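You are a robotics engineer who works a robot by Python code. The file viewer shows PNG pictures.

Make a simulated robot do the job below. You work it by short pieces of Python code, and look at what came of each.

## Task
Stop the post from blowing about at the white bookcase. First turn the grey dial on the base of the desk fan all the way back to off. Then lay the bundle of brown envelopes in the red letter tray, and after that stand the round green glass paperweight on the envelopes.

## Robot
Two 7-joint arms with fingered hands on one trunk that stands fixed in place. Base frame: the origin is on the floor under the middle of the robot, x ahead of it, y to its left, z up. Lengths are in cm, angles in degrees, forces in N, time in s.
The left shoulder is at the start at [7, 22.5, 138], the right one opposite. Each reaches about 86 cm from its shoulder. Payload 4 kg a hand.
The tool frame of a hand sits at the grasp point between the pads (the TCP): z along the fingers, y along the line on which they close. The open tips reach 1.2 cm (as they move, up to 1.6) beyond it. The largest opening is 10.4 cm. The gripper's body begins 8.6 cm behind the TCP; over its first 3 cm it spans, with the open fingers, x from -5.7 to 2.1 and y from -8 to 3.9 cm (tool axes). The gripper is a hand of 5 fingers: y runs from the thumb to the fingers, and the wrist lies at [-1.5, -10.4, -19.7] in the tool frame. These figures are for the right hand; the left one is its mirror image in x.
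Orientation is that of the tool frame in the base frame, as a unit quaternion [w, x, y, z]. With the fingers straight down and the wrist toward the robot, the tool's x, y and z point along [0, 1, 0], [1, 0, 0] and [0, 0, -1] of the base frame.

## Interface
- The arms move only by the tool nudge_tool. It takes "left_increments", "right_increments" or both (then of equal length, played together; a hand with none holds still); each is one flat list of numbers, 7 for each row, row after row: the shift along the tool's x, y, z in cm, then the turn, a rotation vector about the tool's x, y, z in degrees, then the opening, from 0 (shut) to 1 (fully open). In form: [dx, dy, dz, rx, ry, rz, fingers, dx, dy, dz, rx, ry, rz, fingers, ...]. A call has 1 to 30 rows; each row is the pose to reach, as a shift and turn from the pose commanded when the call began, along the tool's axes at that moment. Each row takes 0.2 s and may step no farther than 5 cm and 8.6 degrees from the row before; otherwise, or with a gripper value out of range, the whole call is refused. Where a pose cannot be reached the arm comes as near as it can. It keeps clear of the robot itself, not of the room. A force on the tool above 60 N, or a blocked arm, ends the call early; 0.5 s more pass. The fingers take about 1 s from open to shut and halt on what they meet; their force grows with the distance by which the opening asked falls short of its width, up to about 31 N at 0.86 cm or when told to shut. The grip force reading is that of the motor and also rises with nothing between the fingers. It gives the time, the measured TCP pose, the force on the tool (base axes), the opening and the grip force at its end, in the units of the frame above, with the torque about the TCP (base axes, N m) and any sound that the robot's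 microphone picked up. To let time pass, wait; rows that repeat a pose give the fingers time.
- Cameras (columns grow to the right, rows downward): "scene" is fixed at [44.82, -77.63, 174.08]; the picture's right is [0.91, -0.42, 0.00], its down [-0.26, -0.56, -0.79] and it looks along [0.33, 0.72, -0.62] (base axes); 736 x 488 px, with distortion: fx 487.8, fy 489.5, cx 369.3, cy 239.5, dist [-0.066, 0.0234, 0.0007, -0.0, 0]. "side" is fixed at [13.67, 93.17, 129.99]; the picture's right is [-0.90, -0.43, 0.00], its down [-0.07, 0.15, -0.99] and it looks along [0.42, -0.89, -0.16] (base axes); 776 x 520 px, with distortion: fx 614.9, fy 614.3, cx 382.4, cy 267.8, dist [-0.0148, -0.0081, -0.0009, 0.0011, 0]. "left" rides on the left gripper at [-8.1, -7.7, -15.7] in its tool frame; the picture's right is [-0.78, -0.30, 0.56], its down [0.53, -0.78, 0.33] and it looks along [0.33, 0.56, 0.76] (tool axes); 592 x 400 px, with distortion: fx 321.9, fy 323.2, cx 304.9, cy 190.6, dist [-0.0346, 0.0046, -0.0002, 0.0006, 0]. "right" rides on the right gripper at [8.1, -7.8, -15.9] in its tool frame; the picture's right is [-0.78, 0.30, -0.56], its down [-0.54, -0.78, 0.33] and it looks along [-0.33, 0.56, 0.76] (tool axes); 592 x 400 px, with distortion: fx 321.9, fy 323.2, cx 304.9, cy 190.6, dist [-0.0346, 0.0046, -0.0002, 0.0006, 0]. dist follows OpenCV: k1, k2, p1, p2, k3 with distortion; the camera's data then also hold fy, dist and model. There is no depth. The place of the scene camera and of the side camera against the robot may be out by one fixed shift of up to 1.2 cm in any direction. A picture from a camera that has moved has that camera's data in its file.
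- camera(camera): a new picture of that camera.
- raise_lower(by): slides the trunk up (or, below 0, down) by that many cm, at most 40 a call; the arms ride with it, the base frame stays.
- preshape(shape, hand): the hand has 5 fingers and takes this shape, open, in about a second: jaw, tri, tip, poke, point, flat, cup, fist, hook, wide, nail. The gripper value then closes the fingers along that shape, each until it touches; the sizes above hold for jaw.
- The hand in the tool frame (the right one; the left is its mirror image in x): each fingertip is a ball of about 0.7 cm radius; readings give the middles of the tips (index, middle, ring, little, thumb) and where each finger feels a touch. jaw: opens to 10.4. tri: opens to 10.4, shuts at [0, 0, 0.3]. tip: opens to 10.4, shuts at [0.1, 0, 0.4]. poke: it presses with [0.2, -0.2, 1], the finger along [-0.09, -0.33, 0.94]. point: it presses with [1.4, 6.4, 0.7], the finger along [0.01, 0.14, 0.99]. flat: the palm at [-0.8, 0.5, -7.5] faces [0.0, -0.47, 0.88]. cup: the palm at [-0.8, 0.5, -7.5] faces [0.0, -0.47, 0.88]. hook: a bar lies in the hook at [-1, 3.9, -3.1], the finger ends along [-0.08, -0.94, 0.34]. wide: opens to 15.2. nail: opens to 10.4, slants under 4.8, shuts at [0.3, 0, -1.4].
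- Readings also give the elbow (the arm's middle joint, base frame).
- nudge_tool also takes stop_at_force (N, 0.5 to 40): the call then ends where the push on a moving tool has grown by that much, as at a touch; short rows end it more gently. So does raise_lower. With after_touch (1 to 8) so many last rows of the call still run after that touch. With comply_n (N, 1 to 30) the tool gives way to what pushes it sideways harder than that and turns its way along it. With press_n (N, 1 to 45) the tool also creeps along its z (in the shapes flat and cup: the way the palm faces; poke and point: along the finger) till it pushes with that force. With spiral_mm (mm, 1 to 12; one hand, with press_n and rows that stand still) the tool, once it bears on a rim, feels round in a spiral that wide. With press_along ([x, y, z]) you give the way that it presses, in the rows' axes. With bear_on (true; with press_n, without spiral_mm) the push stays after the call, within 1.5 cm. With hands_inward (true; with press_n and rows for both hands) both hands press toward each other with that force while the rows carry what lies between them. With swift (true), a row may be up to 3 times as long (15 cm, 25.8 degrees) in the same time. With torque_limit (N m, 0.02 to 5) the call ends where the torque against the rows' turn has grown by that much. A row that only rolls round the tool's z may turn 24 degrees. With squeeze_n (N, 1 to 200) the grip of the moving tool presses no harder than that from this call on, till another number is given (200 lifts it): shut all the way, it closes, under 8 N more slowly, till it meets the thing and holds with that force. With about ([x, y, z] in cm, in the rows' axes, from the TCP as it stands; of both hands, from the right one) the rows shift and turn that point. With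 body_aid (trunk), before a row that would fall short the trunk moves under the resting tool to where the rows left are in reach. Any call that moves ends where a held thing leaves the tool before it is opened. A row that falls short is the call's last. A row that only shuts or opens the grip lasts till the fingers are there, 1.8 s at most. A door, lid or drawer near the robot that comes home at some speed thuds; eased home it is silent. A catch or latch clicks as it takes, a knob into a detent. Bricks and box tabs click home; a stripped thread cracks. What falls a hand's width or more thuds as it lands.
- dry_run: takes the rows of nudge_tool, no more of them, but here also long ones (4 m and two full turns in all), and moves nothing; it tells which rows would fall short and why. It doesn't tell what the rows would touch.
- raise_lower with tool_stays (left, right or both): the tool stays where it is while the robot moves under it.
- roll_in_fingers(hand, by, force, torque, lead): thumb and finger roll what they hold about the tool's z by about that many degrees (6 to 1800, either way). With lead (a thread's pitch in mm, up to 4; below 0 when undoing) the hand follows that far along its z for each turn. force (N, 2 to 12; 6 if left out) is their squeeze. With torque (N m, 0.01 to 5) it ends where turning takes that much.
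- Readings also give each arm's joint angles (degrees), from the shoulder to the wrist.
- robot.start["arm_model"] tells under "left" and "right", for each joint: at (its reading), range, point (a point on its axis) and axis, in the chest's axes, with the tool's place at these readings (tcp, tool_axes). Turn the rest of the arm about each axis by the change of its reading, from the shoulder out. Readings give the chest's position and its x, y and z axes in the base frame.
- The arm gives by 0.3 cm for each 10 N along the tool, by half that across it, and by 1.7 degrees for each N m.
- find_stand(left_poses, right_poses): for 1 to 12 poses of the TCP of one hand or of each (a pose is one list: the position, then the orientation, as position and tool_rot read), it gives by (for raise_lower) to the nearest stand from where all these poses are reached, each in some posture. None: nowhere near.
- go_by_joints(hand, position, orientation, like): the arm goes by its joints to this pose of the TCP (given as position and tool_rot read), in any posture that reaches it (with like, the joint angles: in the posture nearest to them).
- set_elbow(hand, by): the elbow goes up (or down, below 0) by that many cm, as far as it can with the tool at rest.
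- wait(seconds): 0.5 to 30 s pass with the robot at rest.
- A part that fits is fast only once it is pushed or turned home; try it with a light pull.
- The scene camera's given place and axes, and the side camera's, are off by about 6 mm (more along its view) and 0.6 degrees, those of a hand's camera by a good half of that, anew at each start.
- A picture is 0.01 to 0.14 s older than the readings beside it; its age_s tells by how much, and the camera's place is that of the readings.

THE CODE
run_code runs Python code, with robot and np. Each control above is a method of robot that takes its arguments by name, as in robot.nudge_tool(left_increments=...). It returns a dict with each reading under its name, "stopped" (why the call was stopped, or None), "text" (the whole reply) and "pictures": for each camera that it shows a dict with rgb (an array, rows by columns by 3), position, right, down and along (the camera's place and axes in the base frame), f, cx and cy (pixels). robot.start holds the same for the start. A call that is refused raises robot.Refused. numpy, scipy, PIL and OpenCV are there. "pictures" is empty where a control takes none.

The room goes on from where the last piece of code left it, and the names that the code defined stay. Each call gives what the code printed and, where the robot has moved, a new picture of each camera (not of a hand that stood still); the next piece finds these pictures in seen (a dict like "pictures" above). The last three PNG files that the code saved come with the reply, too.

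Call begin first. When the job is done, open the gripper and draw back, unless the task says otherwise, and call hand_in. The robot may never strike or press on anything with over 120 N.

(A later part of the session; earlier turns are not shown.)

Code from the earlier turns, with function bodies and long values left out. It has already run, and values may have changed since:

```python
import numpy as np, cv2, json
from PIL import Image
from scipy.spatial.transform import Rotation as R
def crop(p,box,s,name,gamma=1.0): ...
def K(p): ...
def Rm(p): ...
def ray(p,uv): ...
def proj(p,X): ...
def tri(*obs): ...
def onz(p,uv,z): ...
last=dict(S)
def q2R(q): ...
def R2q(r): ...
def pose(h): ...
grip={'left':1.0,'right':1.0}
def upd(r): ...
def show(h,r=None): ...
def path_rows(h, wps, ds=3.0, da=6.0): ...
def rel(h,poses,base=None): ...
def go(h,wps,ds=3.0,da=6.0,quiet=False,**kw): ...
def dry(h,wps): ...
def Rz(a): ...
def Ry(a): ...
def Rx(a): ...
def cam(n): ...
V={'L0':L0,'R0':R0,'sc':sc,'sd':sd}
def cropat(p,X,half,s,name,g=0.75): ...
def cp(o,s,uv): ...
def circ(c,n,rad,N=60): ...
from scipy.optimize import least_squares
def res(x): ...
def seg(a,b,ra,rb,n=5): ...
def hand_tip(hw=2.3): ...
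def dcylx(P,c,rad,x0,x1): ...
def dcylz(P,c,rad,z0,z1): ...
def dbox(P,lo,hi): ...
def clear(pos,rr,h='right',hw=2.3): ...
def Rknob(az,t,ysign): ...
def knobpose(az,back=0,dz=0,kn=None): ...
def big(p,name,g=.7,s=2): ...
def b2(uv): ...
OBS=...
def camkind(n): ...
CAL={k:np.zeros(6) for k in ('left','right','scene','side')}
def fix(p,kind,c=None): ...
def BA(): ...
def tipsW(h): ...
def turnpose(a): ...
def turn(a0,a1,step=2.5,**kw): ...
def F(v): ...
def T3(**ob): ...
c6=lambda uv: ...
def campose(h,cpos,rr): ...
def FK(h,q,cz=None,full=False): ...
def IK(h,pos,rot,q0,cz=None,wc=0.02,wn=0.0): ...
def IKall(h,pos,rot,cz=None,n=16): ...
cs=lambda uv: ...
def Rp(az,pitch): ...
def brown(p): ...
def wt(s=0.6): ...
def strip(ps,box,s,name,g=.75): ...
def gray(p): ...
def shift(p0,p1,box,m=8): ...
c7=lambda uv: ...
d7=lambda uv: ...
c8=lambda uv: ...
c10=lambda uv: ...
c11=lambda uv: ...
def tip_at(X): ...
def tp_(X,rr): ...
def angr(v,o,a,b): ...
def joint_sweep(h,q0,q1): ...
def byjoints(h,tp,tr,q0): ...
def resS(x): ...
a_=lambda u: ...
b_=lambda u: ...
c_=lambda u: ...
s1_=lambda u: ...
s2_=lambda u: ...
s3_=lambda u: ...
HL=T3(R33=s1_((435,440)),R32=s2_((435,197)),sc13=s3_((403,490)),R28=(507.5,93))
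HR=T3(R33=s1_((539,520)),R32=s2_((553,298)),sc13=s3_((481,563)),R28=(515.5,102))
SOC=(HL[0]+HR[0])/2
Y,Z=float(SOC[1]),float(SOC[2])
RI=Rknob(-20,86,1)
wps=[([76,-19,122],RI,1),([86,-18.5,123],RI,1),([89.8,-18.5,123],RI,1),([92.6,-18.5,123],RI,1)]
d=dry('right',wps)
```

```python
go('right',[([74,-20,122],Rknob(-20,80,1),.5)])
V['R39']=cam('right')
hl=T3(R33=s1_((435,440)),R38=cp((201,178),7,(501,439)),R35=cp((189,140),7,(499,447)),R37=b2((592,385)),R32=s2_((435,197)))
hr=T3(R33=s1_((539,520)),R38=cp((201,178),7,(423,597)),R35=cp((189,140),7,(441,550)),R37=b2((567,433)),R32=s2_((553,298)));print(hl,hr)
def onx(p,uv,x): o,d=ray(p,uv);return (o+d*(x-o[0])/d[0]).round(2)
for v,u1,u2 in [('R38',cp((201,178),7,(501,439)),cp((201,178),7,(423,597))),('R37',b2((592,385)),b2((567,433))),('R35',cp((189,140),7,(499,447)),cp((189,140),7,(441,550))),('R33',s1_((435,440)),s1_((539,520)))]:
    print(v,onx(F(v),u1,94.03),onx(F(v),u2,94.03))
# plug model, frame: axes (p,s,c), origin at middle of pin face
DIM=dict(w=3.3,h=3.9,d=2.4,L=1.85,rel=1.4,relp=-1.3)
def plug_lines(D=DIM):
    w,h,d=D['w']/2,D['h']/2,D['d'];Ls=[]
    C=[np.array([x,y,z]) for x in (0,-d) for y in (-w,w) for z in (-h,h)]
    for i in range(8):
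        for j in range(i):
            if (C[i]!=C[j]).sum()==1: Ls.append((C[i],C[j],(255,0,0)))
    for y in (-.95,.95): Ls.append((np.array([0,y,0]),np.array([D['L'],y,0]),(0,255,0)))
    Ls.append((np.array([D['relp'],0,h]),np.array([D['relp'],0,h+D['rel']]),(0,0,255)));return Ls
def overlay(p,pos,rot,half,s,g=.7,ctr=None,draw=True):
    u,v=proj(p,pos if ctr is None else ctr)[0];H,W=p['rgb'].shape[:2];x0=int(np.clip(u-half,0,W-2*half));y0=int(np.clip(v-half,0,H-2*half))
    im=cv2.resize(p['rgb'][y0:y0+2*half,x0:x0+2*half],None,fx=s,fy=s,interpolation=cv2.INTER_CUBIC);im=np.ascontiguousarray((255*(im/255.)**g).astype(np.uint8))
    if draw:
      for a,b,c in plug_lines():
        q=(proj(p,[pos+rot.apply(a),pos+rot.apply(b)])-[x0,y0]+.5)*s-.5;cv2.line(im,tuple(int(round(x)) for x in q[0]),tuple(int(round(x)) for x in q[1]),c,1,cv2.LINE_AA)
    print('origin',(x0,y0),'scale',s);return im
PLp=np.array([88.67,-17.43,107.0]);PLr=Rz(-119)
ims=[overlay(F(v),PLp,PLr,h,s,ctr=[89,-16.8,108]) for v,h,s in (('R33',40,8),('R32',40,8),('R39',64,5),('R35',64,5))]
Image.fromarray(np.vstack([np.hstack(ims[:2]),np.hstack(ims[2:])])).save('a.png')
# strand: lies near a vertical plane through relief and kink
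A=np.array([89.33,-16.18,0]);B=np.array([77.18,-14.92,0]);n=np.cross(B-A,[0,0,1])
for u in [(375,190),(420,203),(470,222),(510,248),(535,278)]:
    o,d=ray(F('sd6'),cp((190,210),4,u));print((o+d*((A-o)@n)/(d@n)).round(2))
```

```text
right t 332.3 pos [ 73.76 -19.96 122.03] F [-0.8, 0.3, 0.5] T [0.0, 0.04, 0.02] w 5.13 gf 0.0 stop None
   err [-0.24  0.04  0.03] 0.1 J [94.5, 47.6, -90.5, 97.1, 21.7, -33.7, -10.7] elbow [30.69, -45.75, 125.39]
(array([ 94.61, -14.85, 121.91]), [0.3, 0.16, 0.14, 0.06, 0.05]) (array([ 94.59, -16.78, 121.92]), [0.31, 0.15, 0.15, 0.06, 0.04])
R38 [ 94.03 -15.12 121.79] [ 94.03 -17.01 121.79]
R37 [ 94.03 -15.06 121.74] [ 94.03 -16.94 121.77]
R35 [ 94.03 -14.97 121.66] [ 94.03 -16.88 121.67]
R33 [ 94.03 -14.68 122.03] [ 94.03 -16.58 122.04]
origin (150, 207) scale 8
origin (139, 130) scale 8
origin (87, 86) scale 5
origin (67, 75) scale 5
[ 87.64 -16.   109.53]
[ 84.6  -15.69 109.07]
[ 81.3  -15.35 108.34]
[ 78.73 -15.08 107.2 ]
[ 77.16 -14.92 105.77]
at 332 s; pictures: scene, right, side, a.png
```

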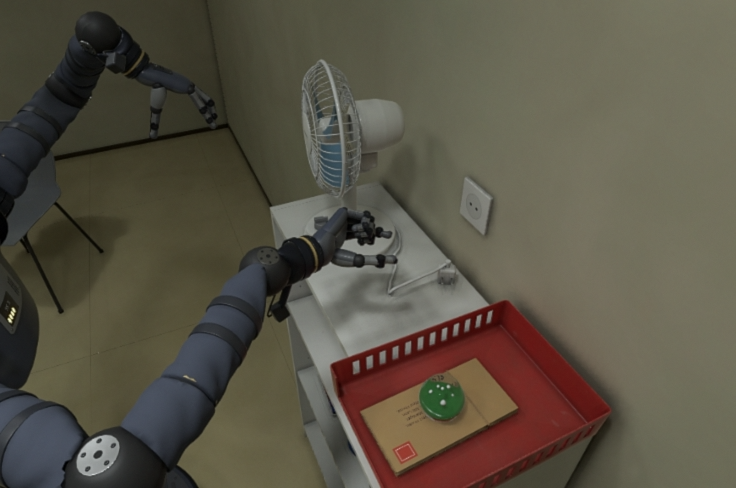

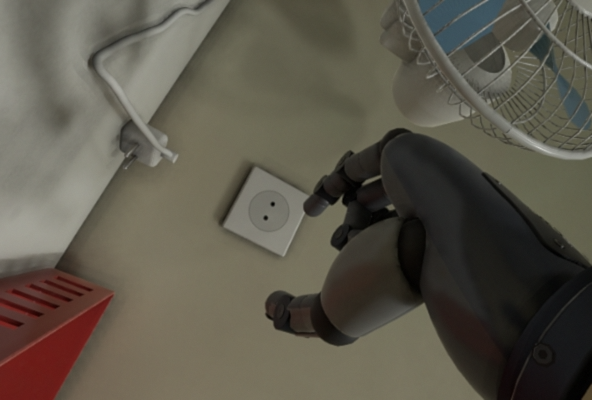

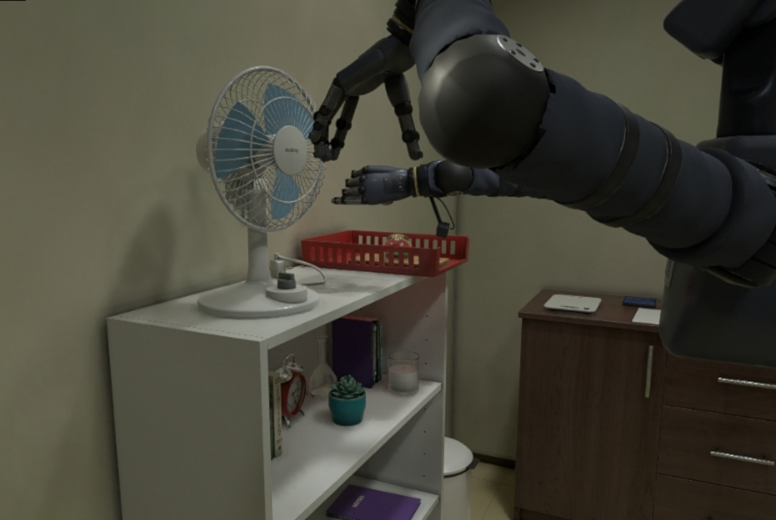

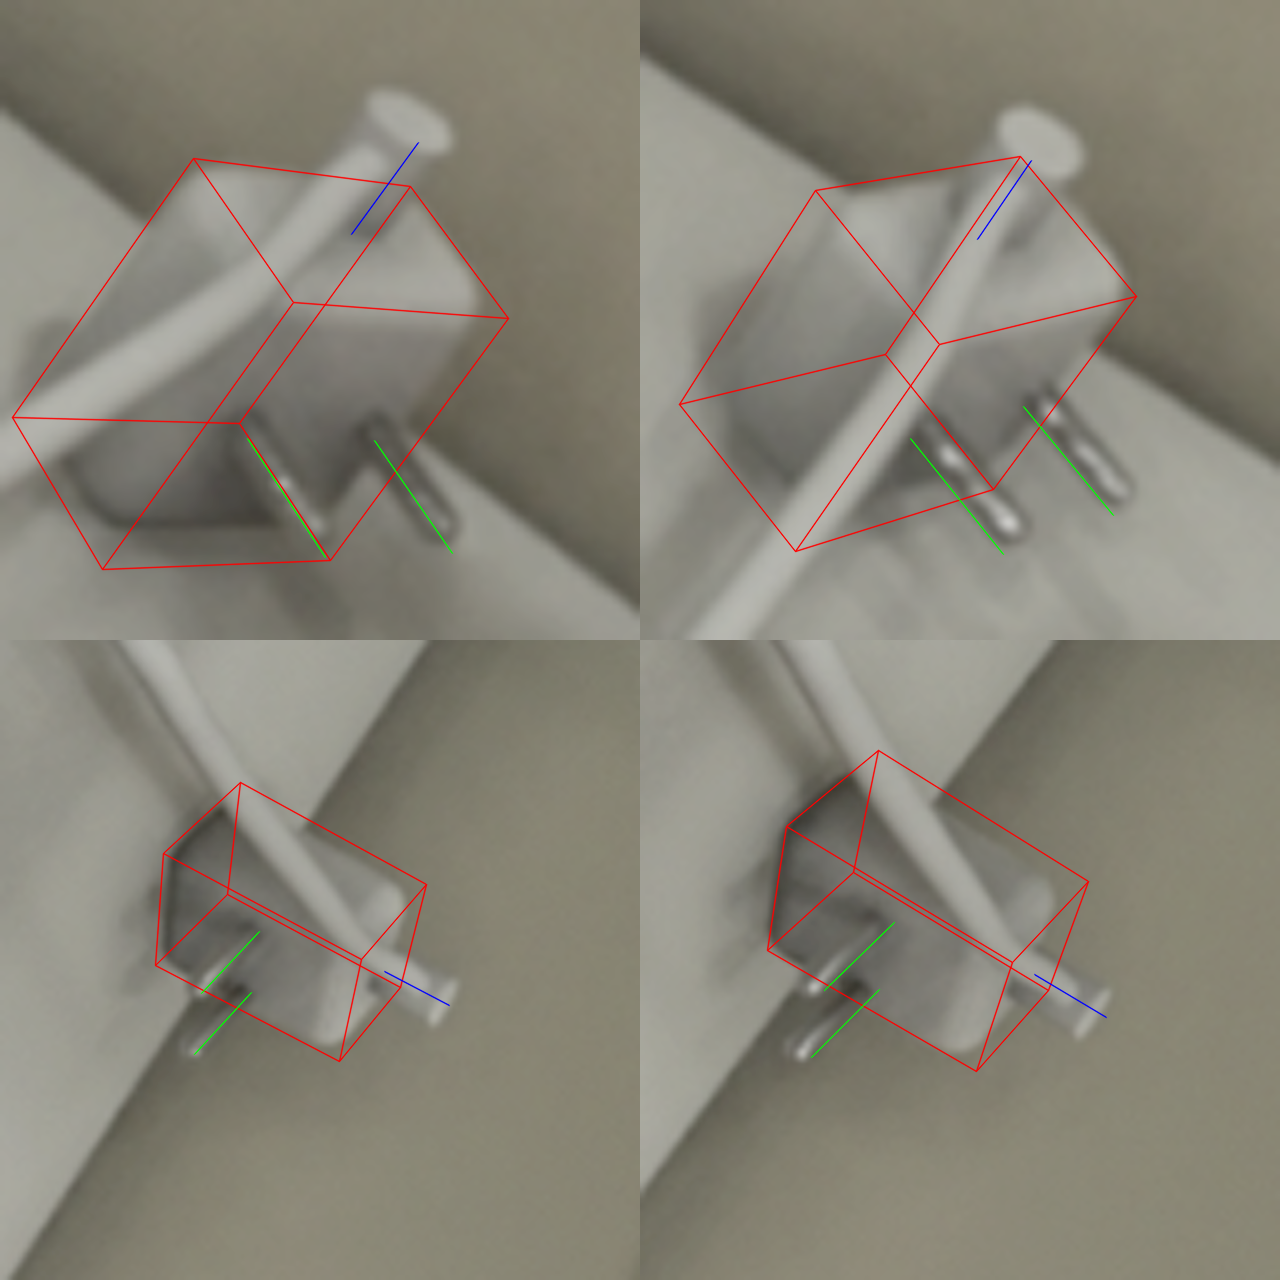

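```python
def blob(p,uv,r=5):
    g=cv2.cvtColor(p['rgb'],cv2.COLOR_RGB2GRAY).astype(float);u,v=int(round(uv[0])),int(round(uv[1]))
    for it in range(3):
        w=g[v-r:v+r+1,u-r:u+r+1];bg=np.percentile(w,70);m=np.clip(bg-w-0.25*(bg-w.min()),0,None);ys,xs=np.mgrid[v-r:v+r+1,u-r:u+r+1]
        c=np.array([(m*xs).sum(),(m*ys).sum()])/m.sum();u,v=int(round(c[0])),int(round(c[1]))
    return c
OBS['hL']={};OBS['hR']={}
for v in ['R28','R32','R33','R34','R35','R36','R37','R38','R39','R16','R15']:
    try:
        ul,ur=proj(F(v),[[94.3,-14.9,121.9],[94.3,-16.8,121.9]]);d=np.linalg.norm(ul-ur)
        if min(ul.min(),ur.min())<8 or max(ul[0],ur[0])>584: continue
        a,b=blob(V[v],ul,int(d*.36)),blob(V[v],ur,int(d*.36));print(v,(a-ul).round(1),(b-ur).round(1),round(d,1))
        if np.linalg.norm((a-ul)-(b-ur))<1.5: OBS['hL'][v]=a;OBS['hR'][v]=b
    except Exception as ex: print(v,ex)
OBS['hL']['sc13']=s3_((403,490));OBS['hR']['sc13']=s3_((481,563))
o39=lambda u:cp((87,86),5,(u[0],u[1]-640));o35=lambda u:cp((67,75),5,(u[0]-640,u[1]-640))
OBS['pt1']={'R32':a_((575,678)),'R33':b_((513,660)),'sc13':c_((377,606)),'R39':o39((203,985)),'R35':o35((814,987))}
OBS['pt2']={'R32':a_((693,636)),'R33':b_((656,660)),'sc13':c_((527,618)),'R39':o39((191,1049)),'R35':o35((801,1052))}
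OBS['rel']={'R32':a_((603,243)),'R33':b_((612,200)),'sc13':c_((470,268)),'R39':o39((446,1002)),'R35':o35((1095,1013)),'R37':b2((223,156))}
CAL0={k:v.copy() for k,v in CAL.items()}
def BA2():
    names=[n for n in OBS if n not in('eFL','eFR','eBL','eBR')]; X0=np.array([tri(*[(F(v),u) for v,u in OBS[n].items()])[0] for n in names]); kinds=list(CAL)
    views=sorted(set(v for n in names for v in OBS[n] if v[0] in 'LR'))
    def res(x):
        C={k:x[6*i:6*i+6] for i,k in enumerate(kinds)}; X=x[24:].reshape(-1,3); o=[]
        Fv={v:fix(V[v],camkind(v),C[camkind(v)]) for v in set(v for n in names for v in OBS[n])}
        for n,P in zip(names,X):
            for v,u in OBS[n].items(): o+=list((proj(Fv[v],P)[0]-u)/0.9)
        for k in kinds: o+=list(C[k]/(np.array([.25,.25,.35,.3,.3,.3]) if k in('left','right') else np.array([.8,.8,1,.5,.5,.5])))
        XX=dict(zip(names,X));o+=[(XX['hL'][0]-94.05)/.07,(XX['hR'][0]-94.05)/.07,(np.linalg.norm(XX['hL']-XX['hR'])-1.9)/.02]
        return np.array(o)
    s=least_squares(res,np.r_[np.concatenate([CAL[k] for k in kinds]),X0.ravel()],loss='soft_l1')
    for i,k in enumerate(kinds): CAL[k]=s.x[6*i:6*i+6]; print(k,CAL[k].round(2))
    X=dict(zip(names,s.x[24:].reshape(-1,3)))
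    for n in names: print(n,X[n].round(2),{v:round(float(np.linalg.norm(proj(F(v),X[n])[0]-u)),1) for v,u in OBS[n].items()})
    return X
LM2=BA2()
```

```text
R28 [-0.7 -0.3] [-0.8 -0.3] 12.8
R32 [ 0.3 -0.5] [ 0.4 -0.5] 22.2
R33 [-1.3 -2.8] [-1.1 -2.7] 18.6
R34 [-0.4 -0.5] [-0.4 -0.4] 15.3
R35 [-1.4 -0.5] [-1.5 -0.4] 16.6
R36 [-0.3  0.8] [-0.2  0.9] 22.4
R37 [-1.5  0.6] [-1.7  0.7] 27.0
R38 [-1.2  1.8] [-1.4  2. ] 25.0
R39 [-0.7 -0.8] [-0.7 -0.8] 15.5
R16 [ 0.7 -1.6] [ 0.7 -1.7] 12.5
left [-0.14 -0.09 -1.18 -0.25 -0.06  0.12]
right [ 0.05  0.15 -0.15 -0.    0.1  -0.23]
scene [-0.52  0.43  0.12  0.09 -0.21 -0.16]
side [ 0.73  0.28  0.74 -0.3   0.06  0.02]
tail [ 71.     8.33 111.27] {'L0': 0.9, 'L1': 0.4, 'L2': 1.3, 'R2': 0.4, 'R3': 0.8, 'R4': 1.8}
head [ 71.4    5.53 111.4 ] {'L0': 1.5, 'L1': 1.4, 'L2': 3.1, 'R2': 0.9, 'R3': 0.5, 'R4': 1.4}
two [ 69.88   4.67 108.77] {'L0': 0.3, 'L1': 0.8, 'L2': 1.8, 'R2': 0.3, 'R3': 0.9, 'R4': 1.4}
one [ 72.68   4.68 108.64] {'L0': 0.3, 'L1': 0.3, 'R2': 0.2, 'R3': 0.3}
cFL [ 63.82  24.84 104.98] {'L0': 1.4, 'L1': 0.9, 'L2': 2.0, 'L4': 0.2, 'R2': 1.3, 'R3': 0.9, 'sd': 0.2, 'sc': 0.6}
cBL [ 93.94  24.84 104.82] {'L1': 0.4, 'L4': 0.3, 'R2': 0.7, 'R4': 1.8, 'sd': 0.3, 'sc': 2.0}
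sFL [64.53 23.02 71.68] {'L0': 0.8, 'L1': 0.6, 'L2': 0.2, 'R2': 0.2}
tBL [ 93.28 -27.51 111.17] {'R0': 0.3, 'sc': 0.2, 'sd': 0.2}
tBR [ 93.41 -52.53 111.08] {'R0': 0.3, 'sc': 0.1, 'sd': 0.3}
hL [ 94.06 -15.07 122.02] {'R28': 0.2, 'R32': 0.7, 'R33': 1.7, 'R34': 0.5, 'R35': 1.0, 'R36': 0.8, 'R37': 0.3, 'R38': 1.6, 'R39': 0.9, 'R16': 0.3, 'sc13': 0.2}
hR [ 94.06 -16.97 122.02] {'R28': 0.2, 'R32': 0.8, 'R33': 1.6, 'R34': 0.5, 'R35': 1.0, 'R36': 0.9, 'R37': 0.4, 'R38': 1.8, 'R39': 0.9, 'R16': 0.4, 'sc13': 0.2}
pt1 [ 87.2  -18.58 106.98] {'R32': 2.1, 'R33': 0.4, 'sc13': 0.3, 'R39': 1.3, 'R35': 1.3}
pt2 [ 88.97 -19.53 106.9 ] {'R32': 1.4, 'R33': 0.5, 'sc13': 0.3, 'R39': 0.5, 'R35': 0.7}
rel [ 89.61 -16.31 110.3 ] {'R32': 1.6, 'R33': 1.2, 'sc13': 0.2, 'R39': 1.0, 'R35': 0.5, 'R37': 0.2}
at 332 s; pictures: none, as the robot has not moved
```

```python
r=upd(robot.raise_lower(by=float(120.5-last['chest position'][2])));print(last['chest position'])
RLF=np.array([89.6,-16.31,109.6]);RR=Rknob(-18,63,1)
def pin(P,rr,back=0,dz=0): return np.array(P)-rr.apply([0,0,.37+back])+[0,0,dz]
wps=[(pin(RLF,RR,8,1.5),RR,.3),(pin(RLF,RR,2.5,.3),RR,.3),(pin(RLF,RR),RR,.3)]
d=dry('right',wps)
if 'every row' in d['text']:
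    go('right',wps[:1],ds=2,da=4);go('right',wps[1:2],ds=.8)
    V['R40']=cam('right');V['sc14']=cam('scene')
    print(tipsW('right'))
    def mark(p,pts,half,s,ctr,g=.7):
        im=overlay(p,np.array(ctr),R.identity(),half,s,g,draw=False);u,v=proj(p,ctr)[0];H,W=p['rgb'].shape[:2];x0=int(np.clip(u-half,0,W-2*half));y0=int(np.clip(v-half,0,H-2*half))
        for q in (proj(p,pts)-[x0,y0]+.5)*s-.5: cv2.drawMarker(im,(int(round(q[0])),int(round(q[1]))),(255,0,0),cv2.MARKER_CROSS,14,1)
        return im
    pts=[LM2['rel'],LM2['pt1'],LM2['pt2']]+list(tipsW('right')[[0,4]])
    Image.fromarray(np.hstack([mark(F('R40'),pts,70,5,RLF),mark(F('sc14'),pts,35,10,RLF)])).save('a.png')
```

```text
[0.01, 0.04, 120.54]
every row is in reach
right fingertips at the last pose, as now bent (base frame): [[90.7, -13.1, 109.4], [85.6, -15.3, 112.5], [85.5, -15.6, 114.3], [85.4, -15.7, 115.6], [88.6, -19.4, 109.4]]
right t 335.0 pos [ 82.5  -13.93 114.7 ] F [0.6, 0.0, 0.1] T [-0.02, 0.05, 0.02] w 2.94 gf 0.1 stop None
   err [-0.01  0.08 -0.2 ] 0.1 J [102.1, 25.9, -105.2, 63.3, 69.2, -21.6, -34.9] elbow [36.91, -35.32, 126.31]
right t 337.0 pos [ 87.15 -15.55 111.4 ] F [0.3, -0.3, -0.1] T [0.01, -0.03, -0.01] w 2.8 gf 0.1 stop None
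   err [-0.02 -0.03  0.2 ] 0.3 J [93.8, 18.9, -98.3, 43.7, 91.7, -19.0, -66.5] elbow [38.95, -31.17, 122.42]
[[ 88.22 -13.48 111.21]
 [ 83.32 -14.75 114.35]
 [ 83.43 -15.1  116.15]
 [ 83.18 -15.17 117.52]
 [ 86.72 -17.89 111.27]]
origin (201, 183) scale 5
origin (412, 228) scale 10
at 337 s; pictures: scene, right, left, side, a.png
```

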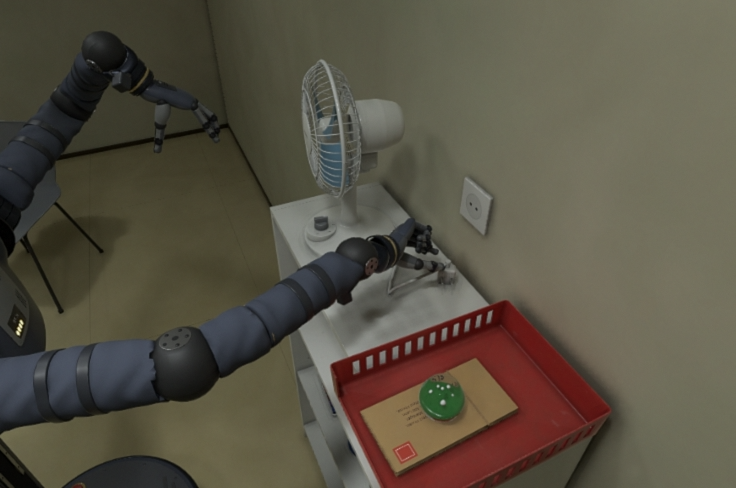

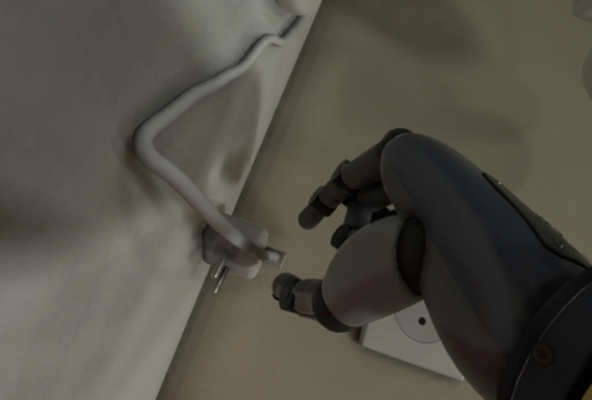

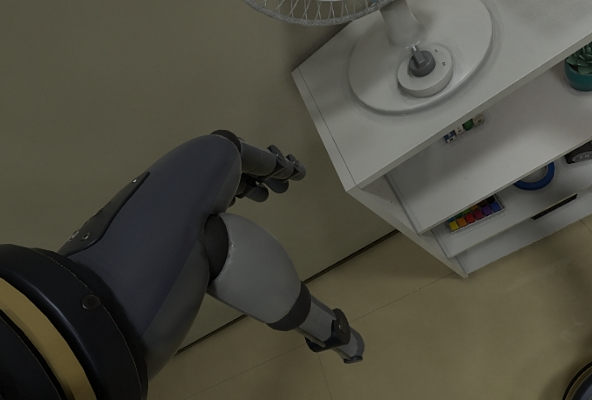

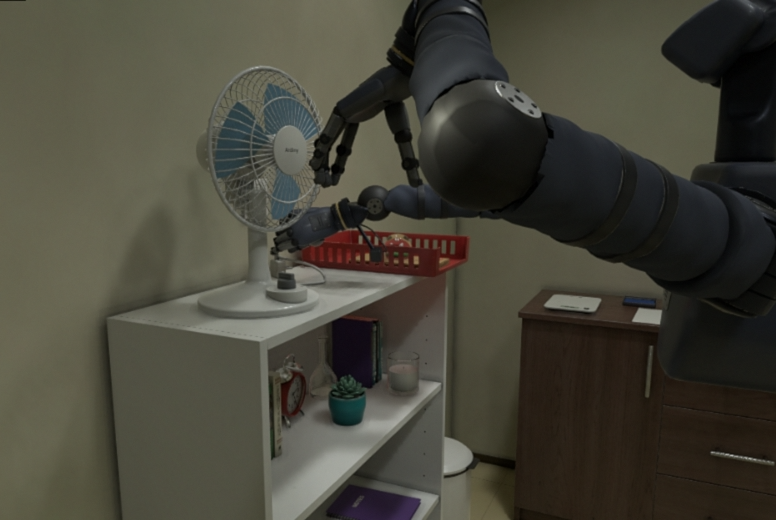

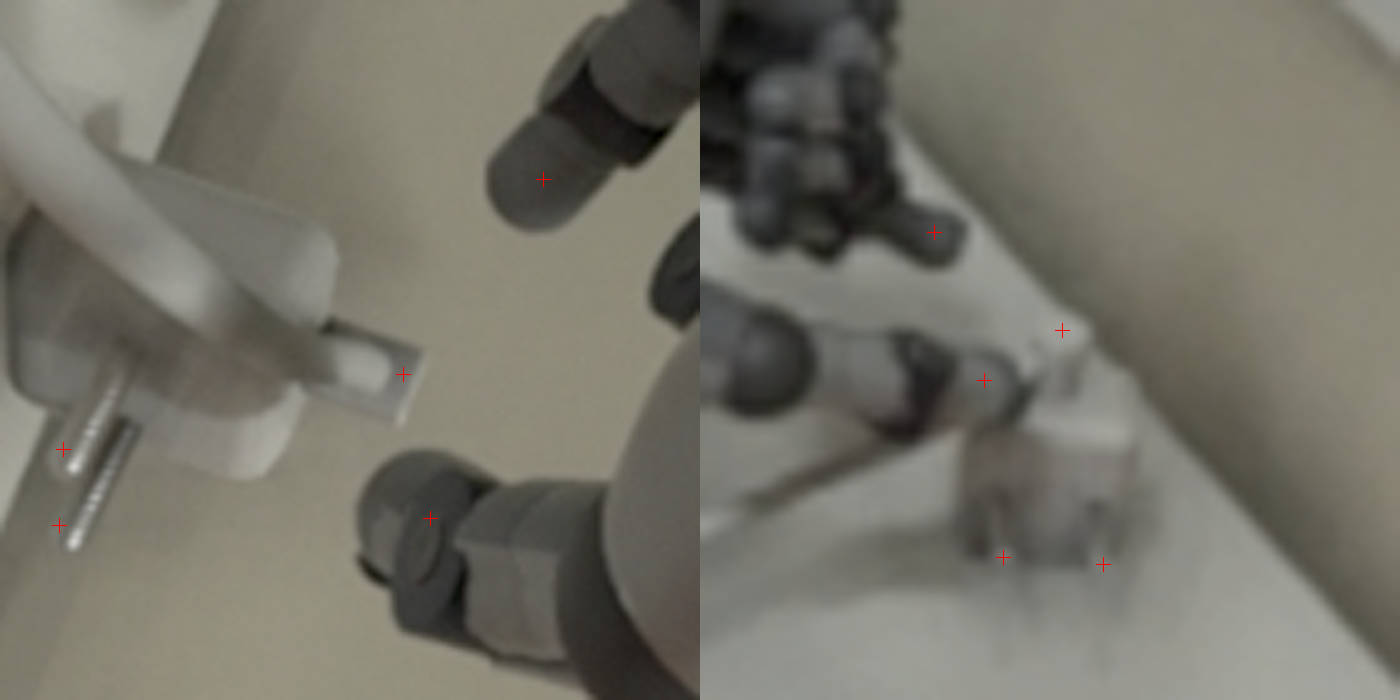

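```python
RLF=np.array([89.55,-16.5,109.8])
go('right',[(pin(RLF,RR),RR,.3)],ds=.4,stop_at_force=3)
V['R41']=cam('right');V['sc15']=cam('scene');print(tipsW('right'),tipsW('right')[[0,4]].mean(0))
pts=[LM2['rel'],LM2['pt1'],LM2['pt2']]+list(tipsW('right')[[0,4]])
Image.fromarray(np.hstack([mark(F('R41'),pts,70,5,RLF),mark(F('sc15'),pts,35,10,RLF)])).save('a.png')
```

```text
right t 338.8 pos [ 89.31 -16.42 109.82] F [-0.1, -0.2, 0.4] T [-0.02, 0.0, 0.01] w 2.8 gf 0.1 stop None
   err [ 0.07 -0.02 -0.15] 0.3 J [88.8, 12.6, -86.7, 28.6, 102.2, -22.9, -89.7] elbow [39.53, -27.99, 120.23]
[[ 90.38 -14.35 109.6 ]
 [ 85.49 -15.6  112.79]
 [ 85.62 -15.94 114.58]
 [ 85.37 -16.   115.95]
 [ 88.88 -18.76 109.71]] [ 89.63  -16.555 109.655]
origin (230, 179) scale 5
origin (412, 228) scale 10
at 339 s; pictures: scene, right, side, a.png
```

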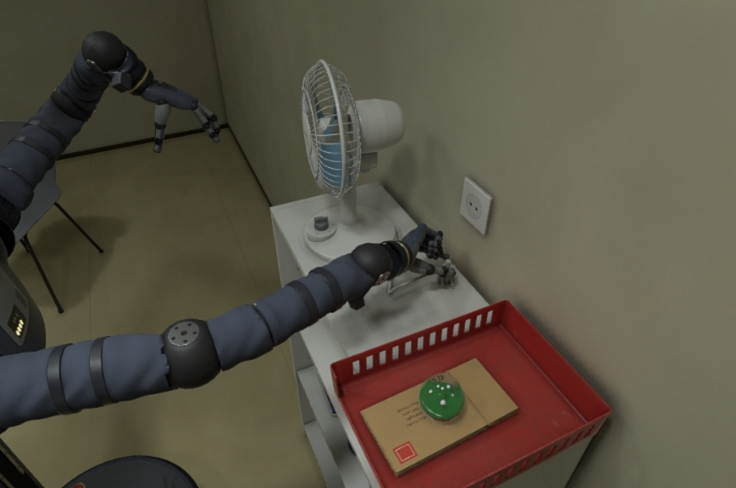

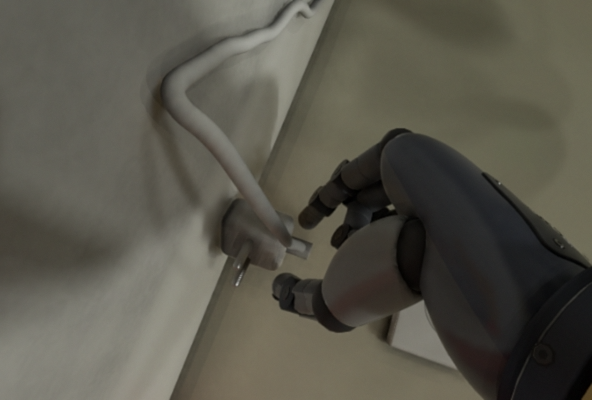

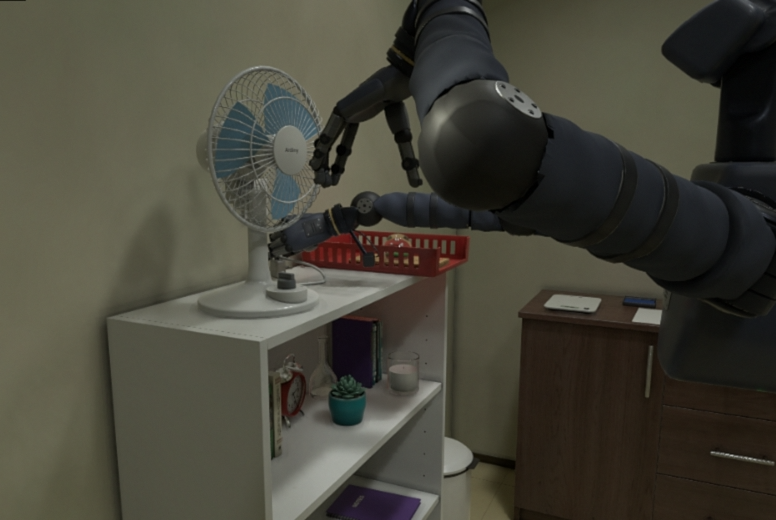

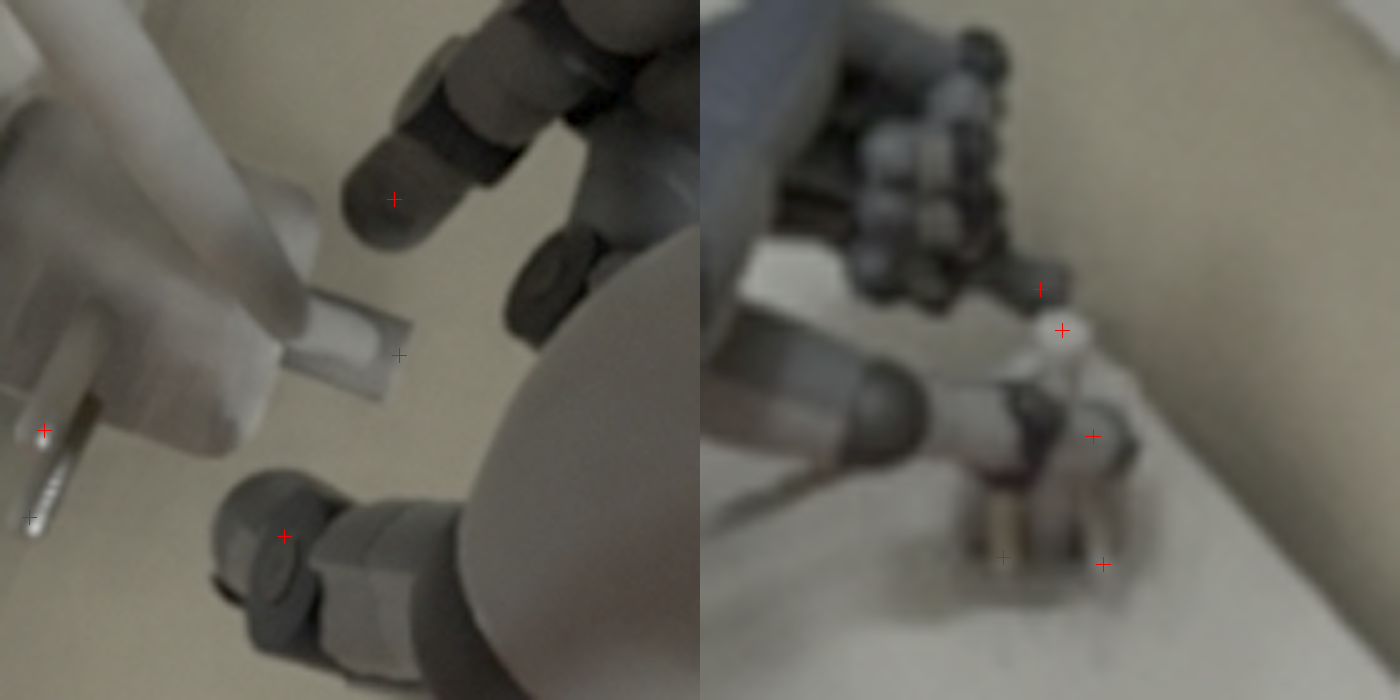

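```python
import inspect
print(pose('right')[0], pose('left')[0], grip)
print(DIM)
print(list(V.keys())[-12:])
```

```text
[ 89.31 -16.42 109.82] [ 47.97  22.09 127.39] {'left': 1.0, 'right': 0.3}
{'w': 3.3, 'h': 3.9, 'd': 2.4, 'L': 1.85, 'rel': 1.4, 'relp': -1.3}
['R32', 'R33', 'R34', 'R35', 'R36', 'R37', 'R38', 'R39', 'R40', 'sc14', 'R41', 'sc15']
at 339 s; pictures: none, as the robot has not moved
```

```python
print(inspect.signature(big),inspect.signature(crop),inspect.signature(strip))
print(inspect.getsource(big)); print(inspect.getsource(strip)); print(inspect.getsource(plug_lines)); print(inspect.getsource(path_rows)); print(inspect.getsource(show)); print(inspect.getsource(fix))
V['R42']=cam('right');V['sc16']=cam('scene');V['sd16']=cam('side')
big(V['R42'],'a.png');big(V['sc16'],'b.png');big(V['sd16'],'c.png')
print(tipsW('right'))
```

```text
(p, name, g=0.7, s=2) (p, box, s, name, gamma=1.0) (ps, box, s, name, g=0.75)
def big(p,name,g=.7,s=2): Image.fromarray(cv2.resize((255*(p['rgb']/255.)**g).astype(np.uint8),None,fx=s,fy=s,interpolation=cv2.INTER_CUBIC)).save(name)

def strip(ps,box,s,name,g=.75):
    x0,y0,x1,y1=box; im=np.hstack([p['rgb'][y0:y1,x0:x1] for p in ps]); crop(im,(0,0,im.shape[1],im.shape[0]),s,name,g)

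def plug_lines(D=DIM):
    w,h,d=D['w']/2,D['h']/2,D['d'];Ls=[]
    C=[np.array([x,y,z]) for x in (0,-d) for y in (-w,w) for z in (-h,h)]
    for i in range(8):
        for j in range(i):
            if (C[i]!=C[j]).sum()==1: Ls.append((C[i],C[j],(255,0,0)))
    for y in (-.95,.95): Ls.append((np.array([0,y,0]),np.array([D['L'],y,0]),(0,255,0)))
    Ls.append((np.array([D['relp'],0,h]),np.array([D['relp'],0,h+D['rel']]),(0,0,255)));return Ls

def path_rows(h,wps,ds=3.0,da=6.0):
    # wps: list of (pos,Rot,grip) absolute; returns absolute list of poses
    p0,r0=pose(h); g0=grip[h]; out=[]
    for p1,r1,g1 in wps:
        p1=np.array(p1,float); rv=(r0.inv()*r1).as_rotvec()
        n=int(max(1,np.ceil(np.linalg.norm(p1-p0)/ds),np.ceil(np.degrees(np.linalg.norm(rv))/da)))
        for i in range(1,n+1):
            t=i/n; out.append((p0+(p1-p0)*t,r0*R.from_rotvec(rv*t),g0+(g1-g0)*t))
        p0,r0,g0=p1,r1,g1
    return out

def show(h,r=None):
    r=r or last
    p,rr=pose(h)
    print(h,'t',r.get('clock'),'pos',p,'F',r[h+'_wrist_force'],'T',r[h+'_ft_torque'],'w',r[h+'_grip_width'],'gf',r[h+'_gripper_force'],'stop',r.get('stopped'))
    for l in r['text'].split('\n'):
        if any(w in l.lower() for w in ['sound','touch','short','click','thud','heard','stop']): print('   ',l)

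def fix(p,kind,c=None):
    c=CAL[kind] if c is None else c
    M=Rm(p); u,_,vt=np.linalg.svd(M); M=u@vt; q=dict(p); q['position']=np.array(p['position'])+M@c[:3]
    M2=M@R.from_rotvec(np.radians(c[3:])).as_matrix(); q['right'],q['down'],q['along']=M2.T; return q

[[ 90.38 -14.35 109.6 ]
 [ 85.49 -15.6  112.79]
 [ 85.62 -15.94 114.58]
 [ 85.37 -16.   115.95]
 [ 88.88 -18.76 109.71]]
at 339 s; pictures: a.png, b.png, c.png
```

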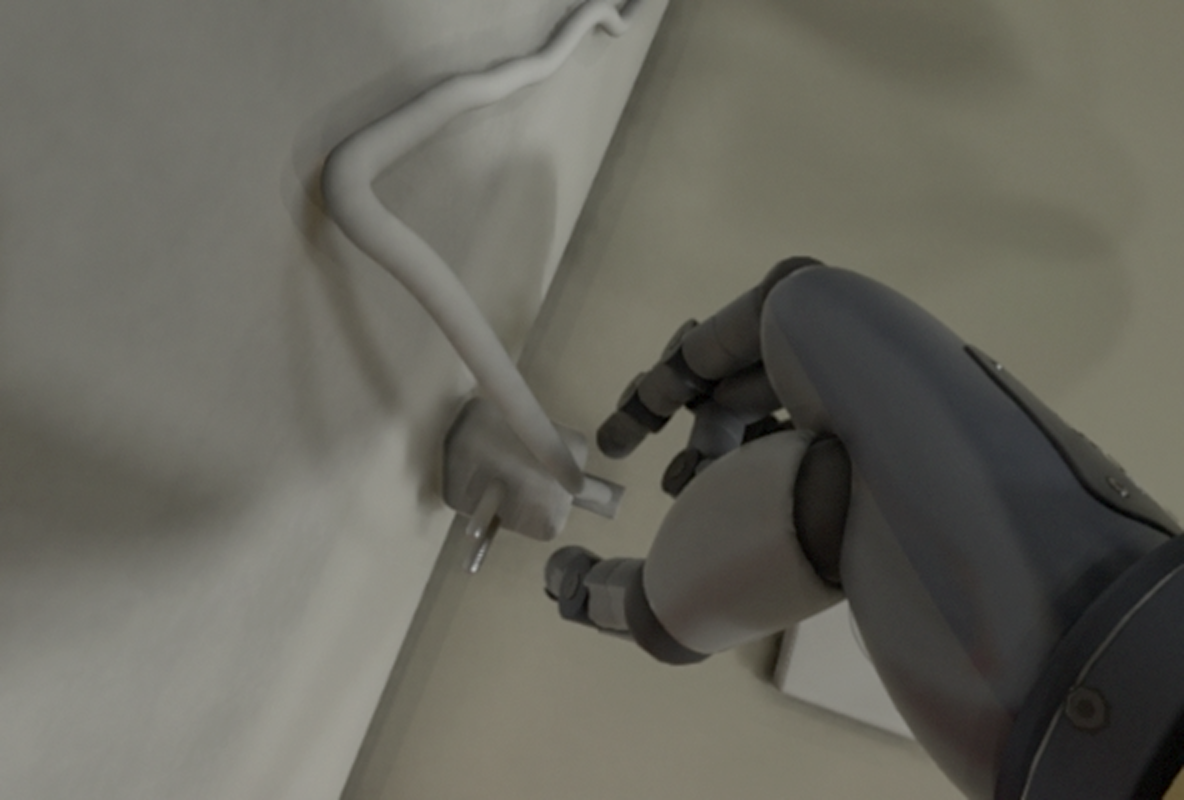

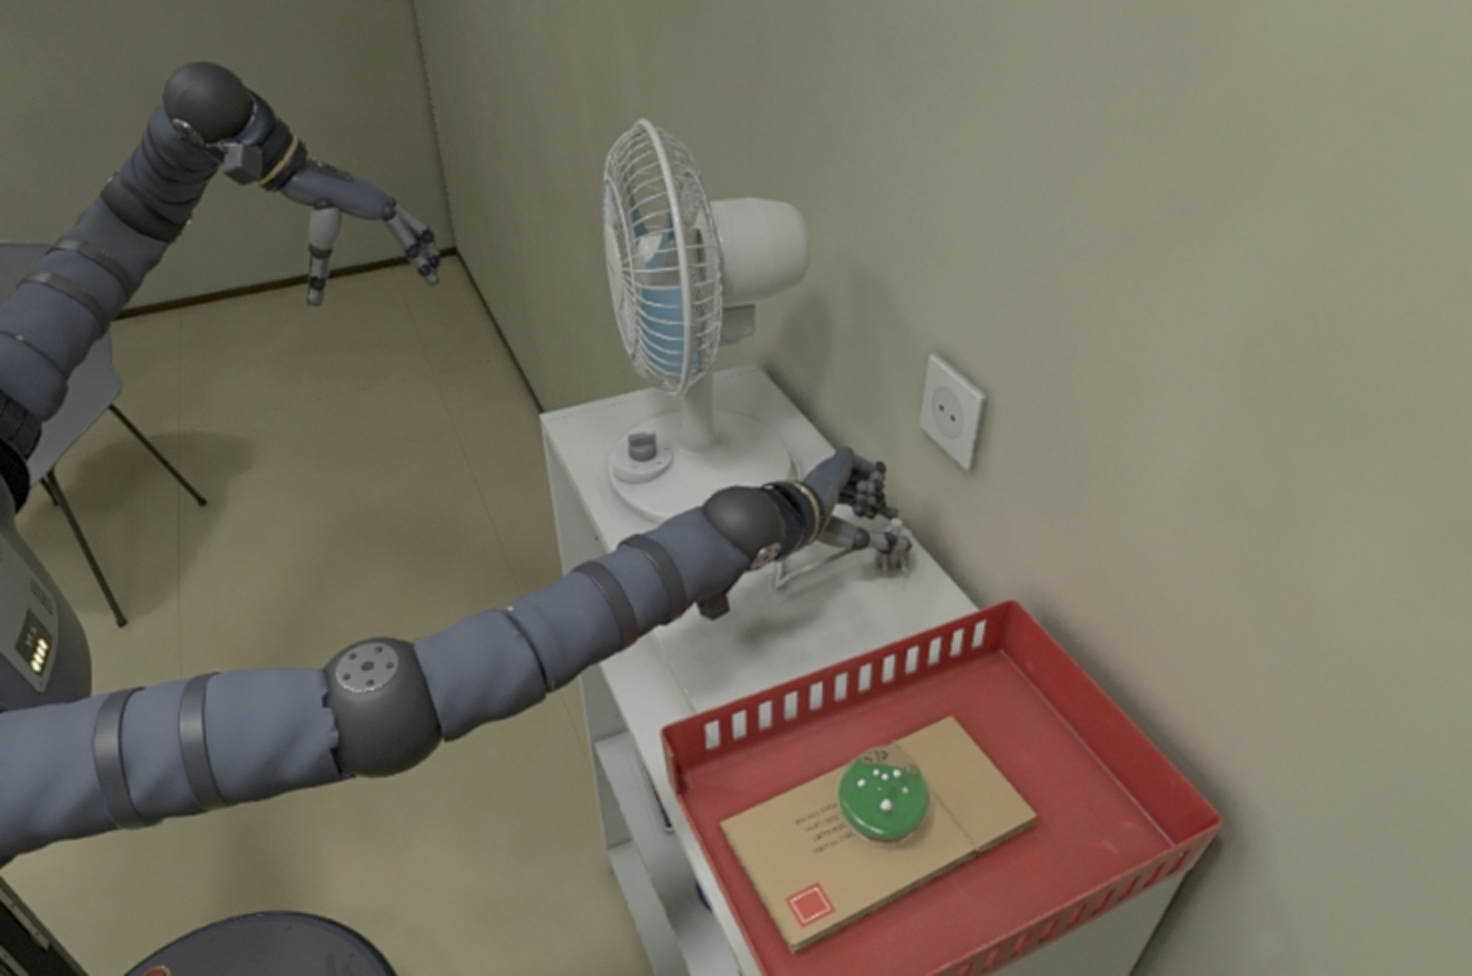

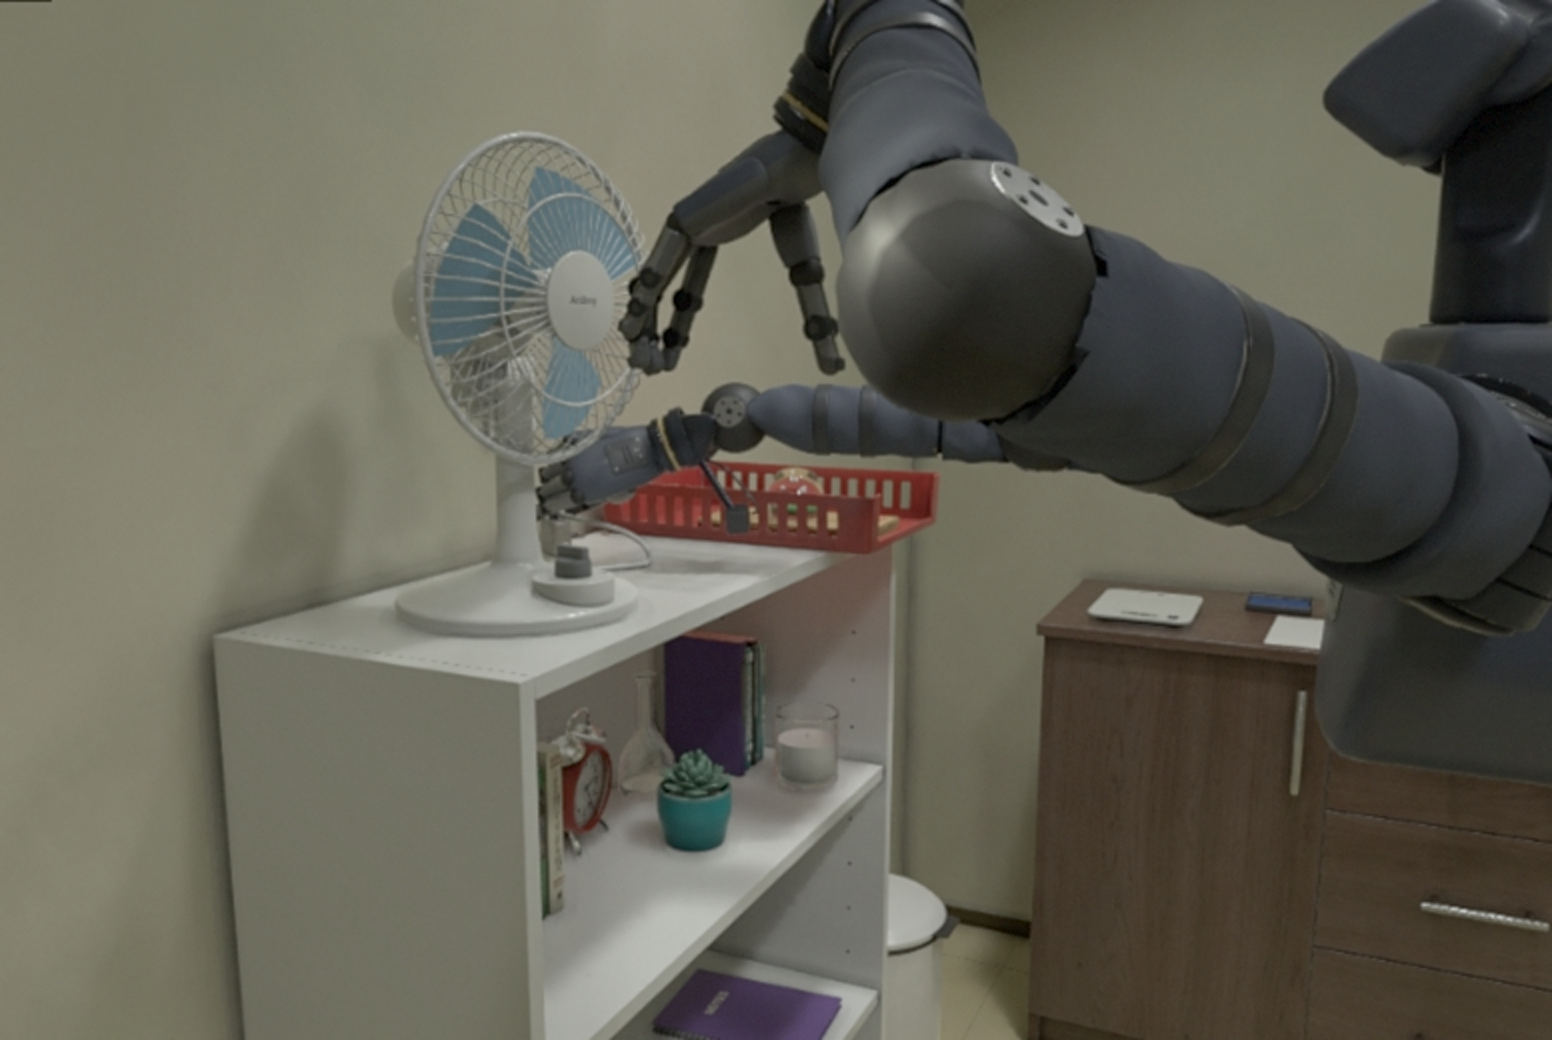

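```python
p,rr=pose('right')
r=upd(robot.nudge_tool(right_increments=[0,0,0,0,0,0,0.15, 0,0,0,0,0,0,0.1, 0,0,0,0,0,0,0.0, 0,0,0,0,0,0,0.0],squeeze_n=10));grip['right']=0.0
print(r['text']);print(tipsW('right'))
V['R43']=cam('right');V['sc17']=cam('scene')
cropat(V['R43'],[89.5,-16.4,108.5],70,6,'a.png');cropat(V['sc17'],[89.5,-16.4,108.5],50,8,'b.png')
```

```text
clock: 341.1
left_position: [47.94, 22.09, 127.4]
left_tool_rot: [0.001, 0.706, 0.708, -0.001]
left_wrist_force: [0.1, 0.3, -0.4]
left_mean force: [-0.12, -0.04, -0.15]
left_ft_torque: [0.01, 0.04, 0.0]
left_grip_width: 10.37
left_gripper_force: 0.0
left_shape: jaw
left_fingertips: [[-0.59, 5.84, 0.32], [1.11, 5.88, 0.39], [2.81, 6.05, 0.01], [4.26, 5.68, -1.95], [0.06, -5.91, 0.15]]
left_joint angles: [115.7, 52.1, -70.4, 109.1, -93.1, 102.2, -124.4]
left_elbow: [26.27, 47.82, 130.88]
right_position: [89.31, -16.37, 109.83]
right_tool_rot: [0.514, 0.132, 0.843, -0.083]
right_wrist_force: [-0.9, 0.0, 2.0]
right_mean force: [0.01, 0.23, 0.79]
right_ft_torque: [0.0, 0.0, -0.01]
right_grip_width: 1.34
right_gripper_force: 4.5
right_shape: tip
right_fingertips: [[0.13, 1.01, 0.35], [-0.98, -0.28, -5.77], [-2.49, -0.44, -6.4], [-3.7, -0.6, -6.86], [0.01, -1.13, 0.18]]
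right_touch: [[0.15, 0.59, 0.4], -, -, -, [-0.04, -0.6, 0.38]]
right_joint angles: [88.8, 12.5, -86.7, 28.4, 102.3, -22.8, -89.8]
right_elbow: [39.5, -28.03, 120.19]
right joints allow a turn about the tool's z of: [10.0, -10.0]
trunk travel left (down, up): [-70.0, 24.0]
chest position: [-0.01, 0.08, 120.7]
chest axes: [[1.0, 0.0, 0.0], [0.0, 1.0, -0.0002], [0.0, 0.0002, 1.0]]
[[ 89.86 -15.49 109.55]
 [ 84.77 -15.18 113.34]
 [ 84.85 -15.37 114.97]
 [ 84.94 -15.56 116.26]
 [ 89.11 -17.49 109.74]]
a.png origin 212 174 scale 6
b.png origin 392 218 scale 8
at 341 s; pictures: scene, right, side, a.png, b.png
```

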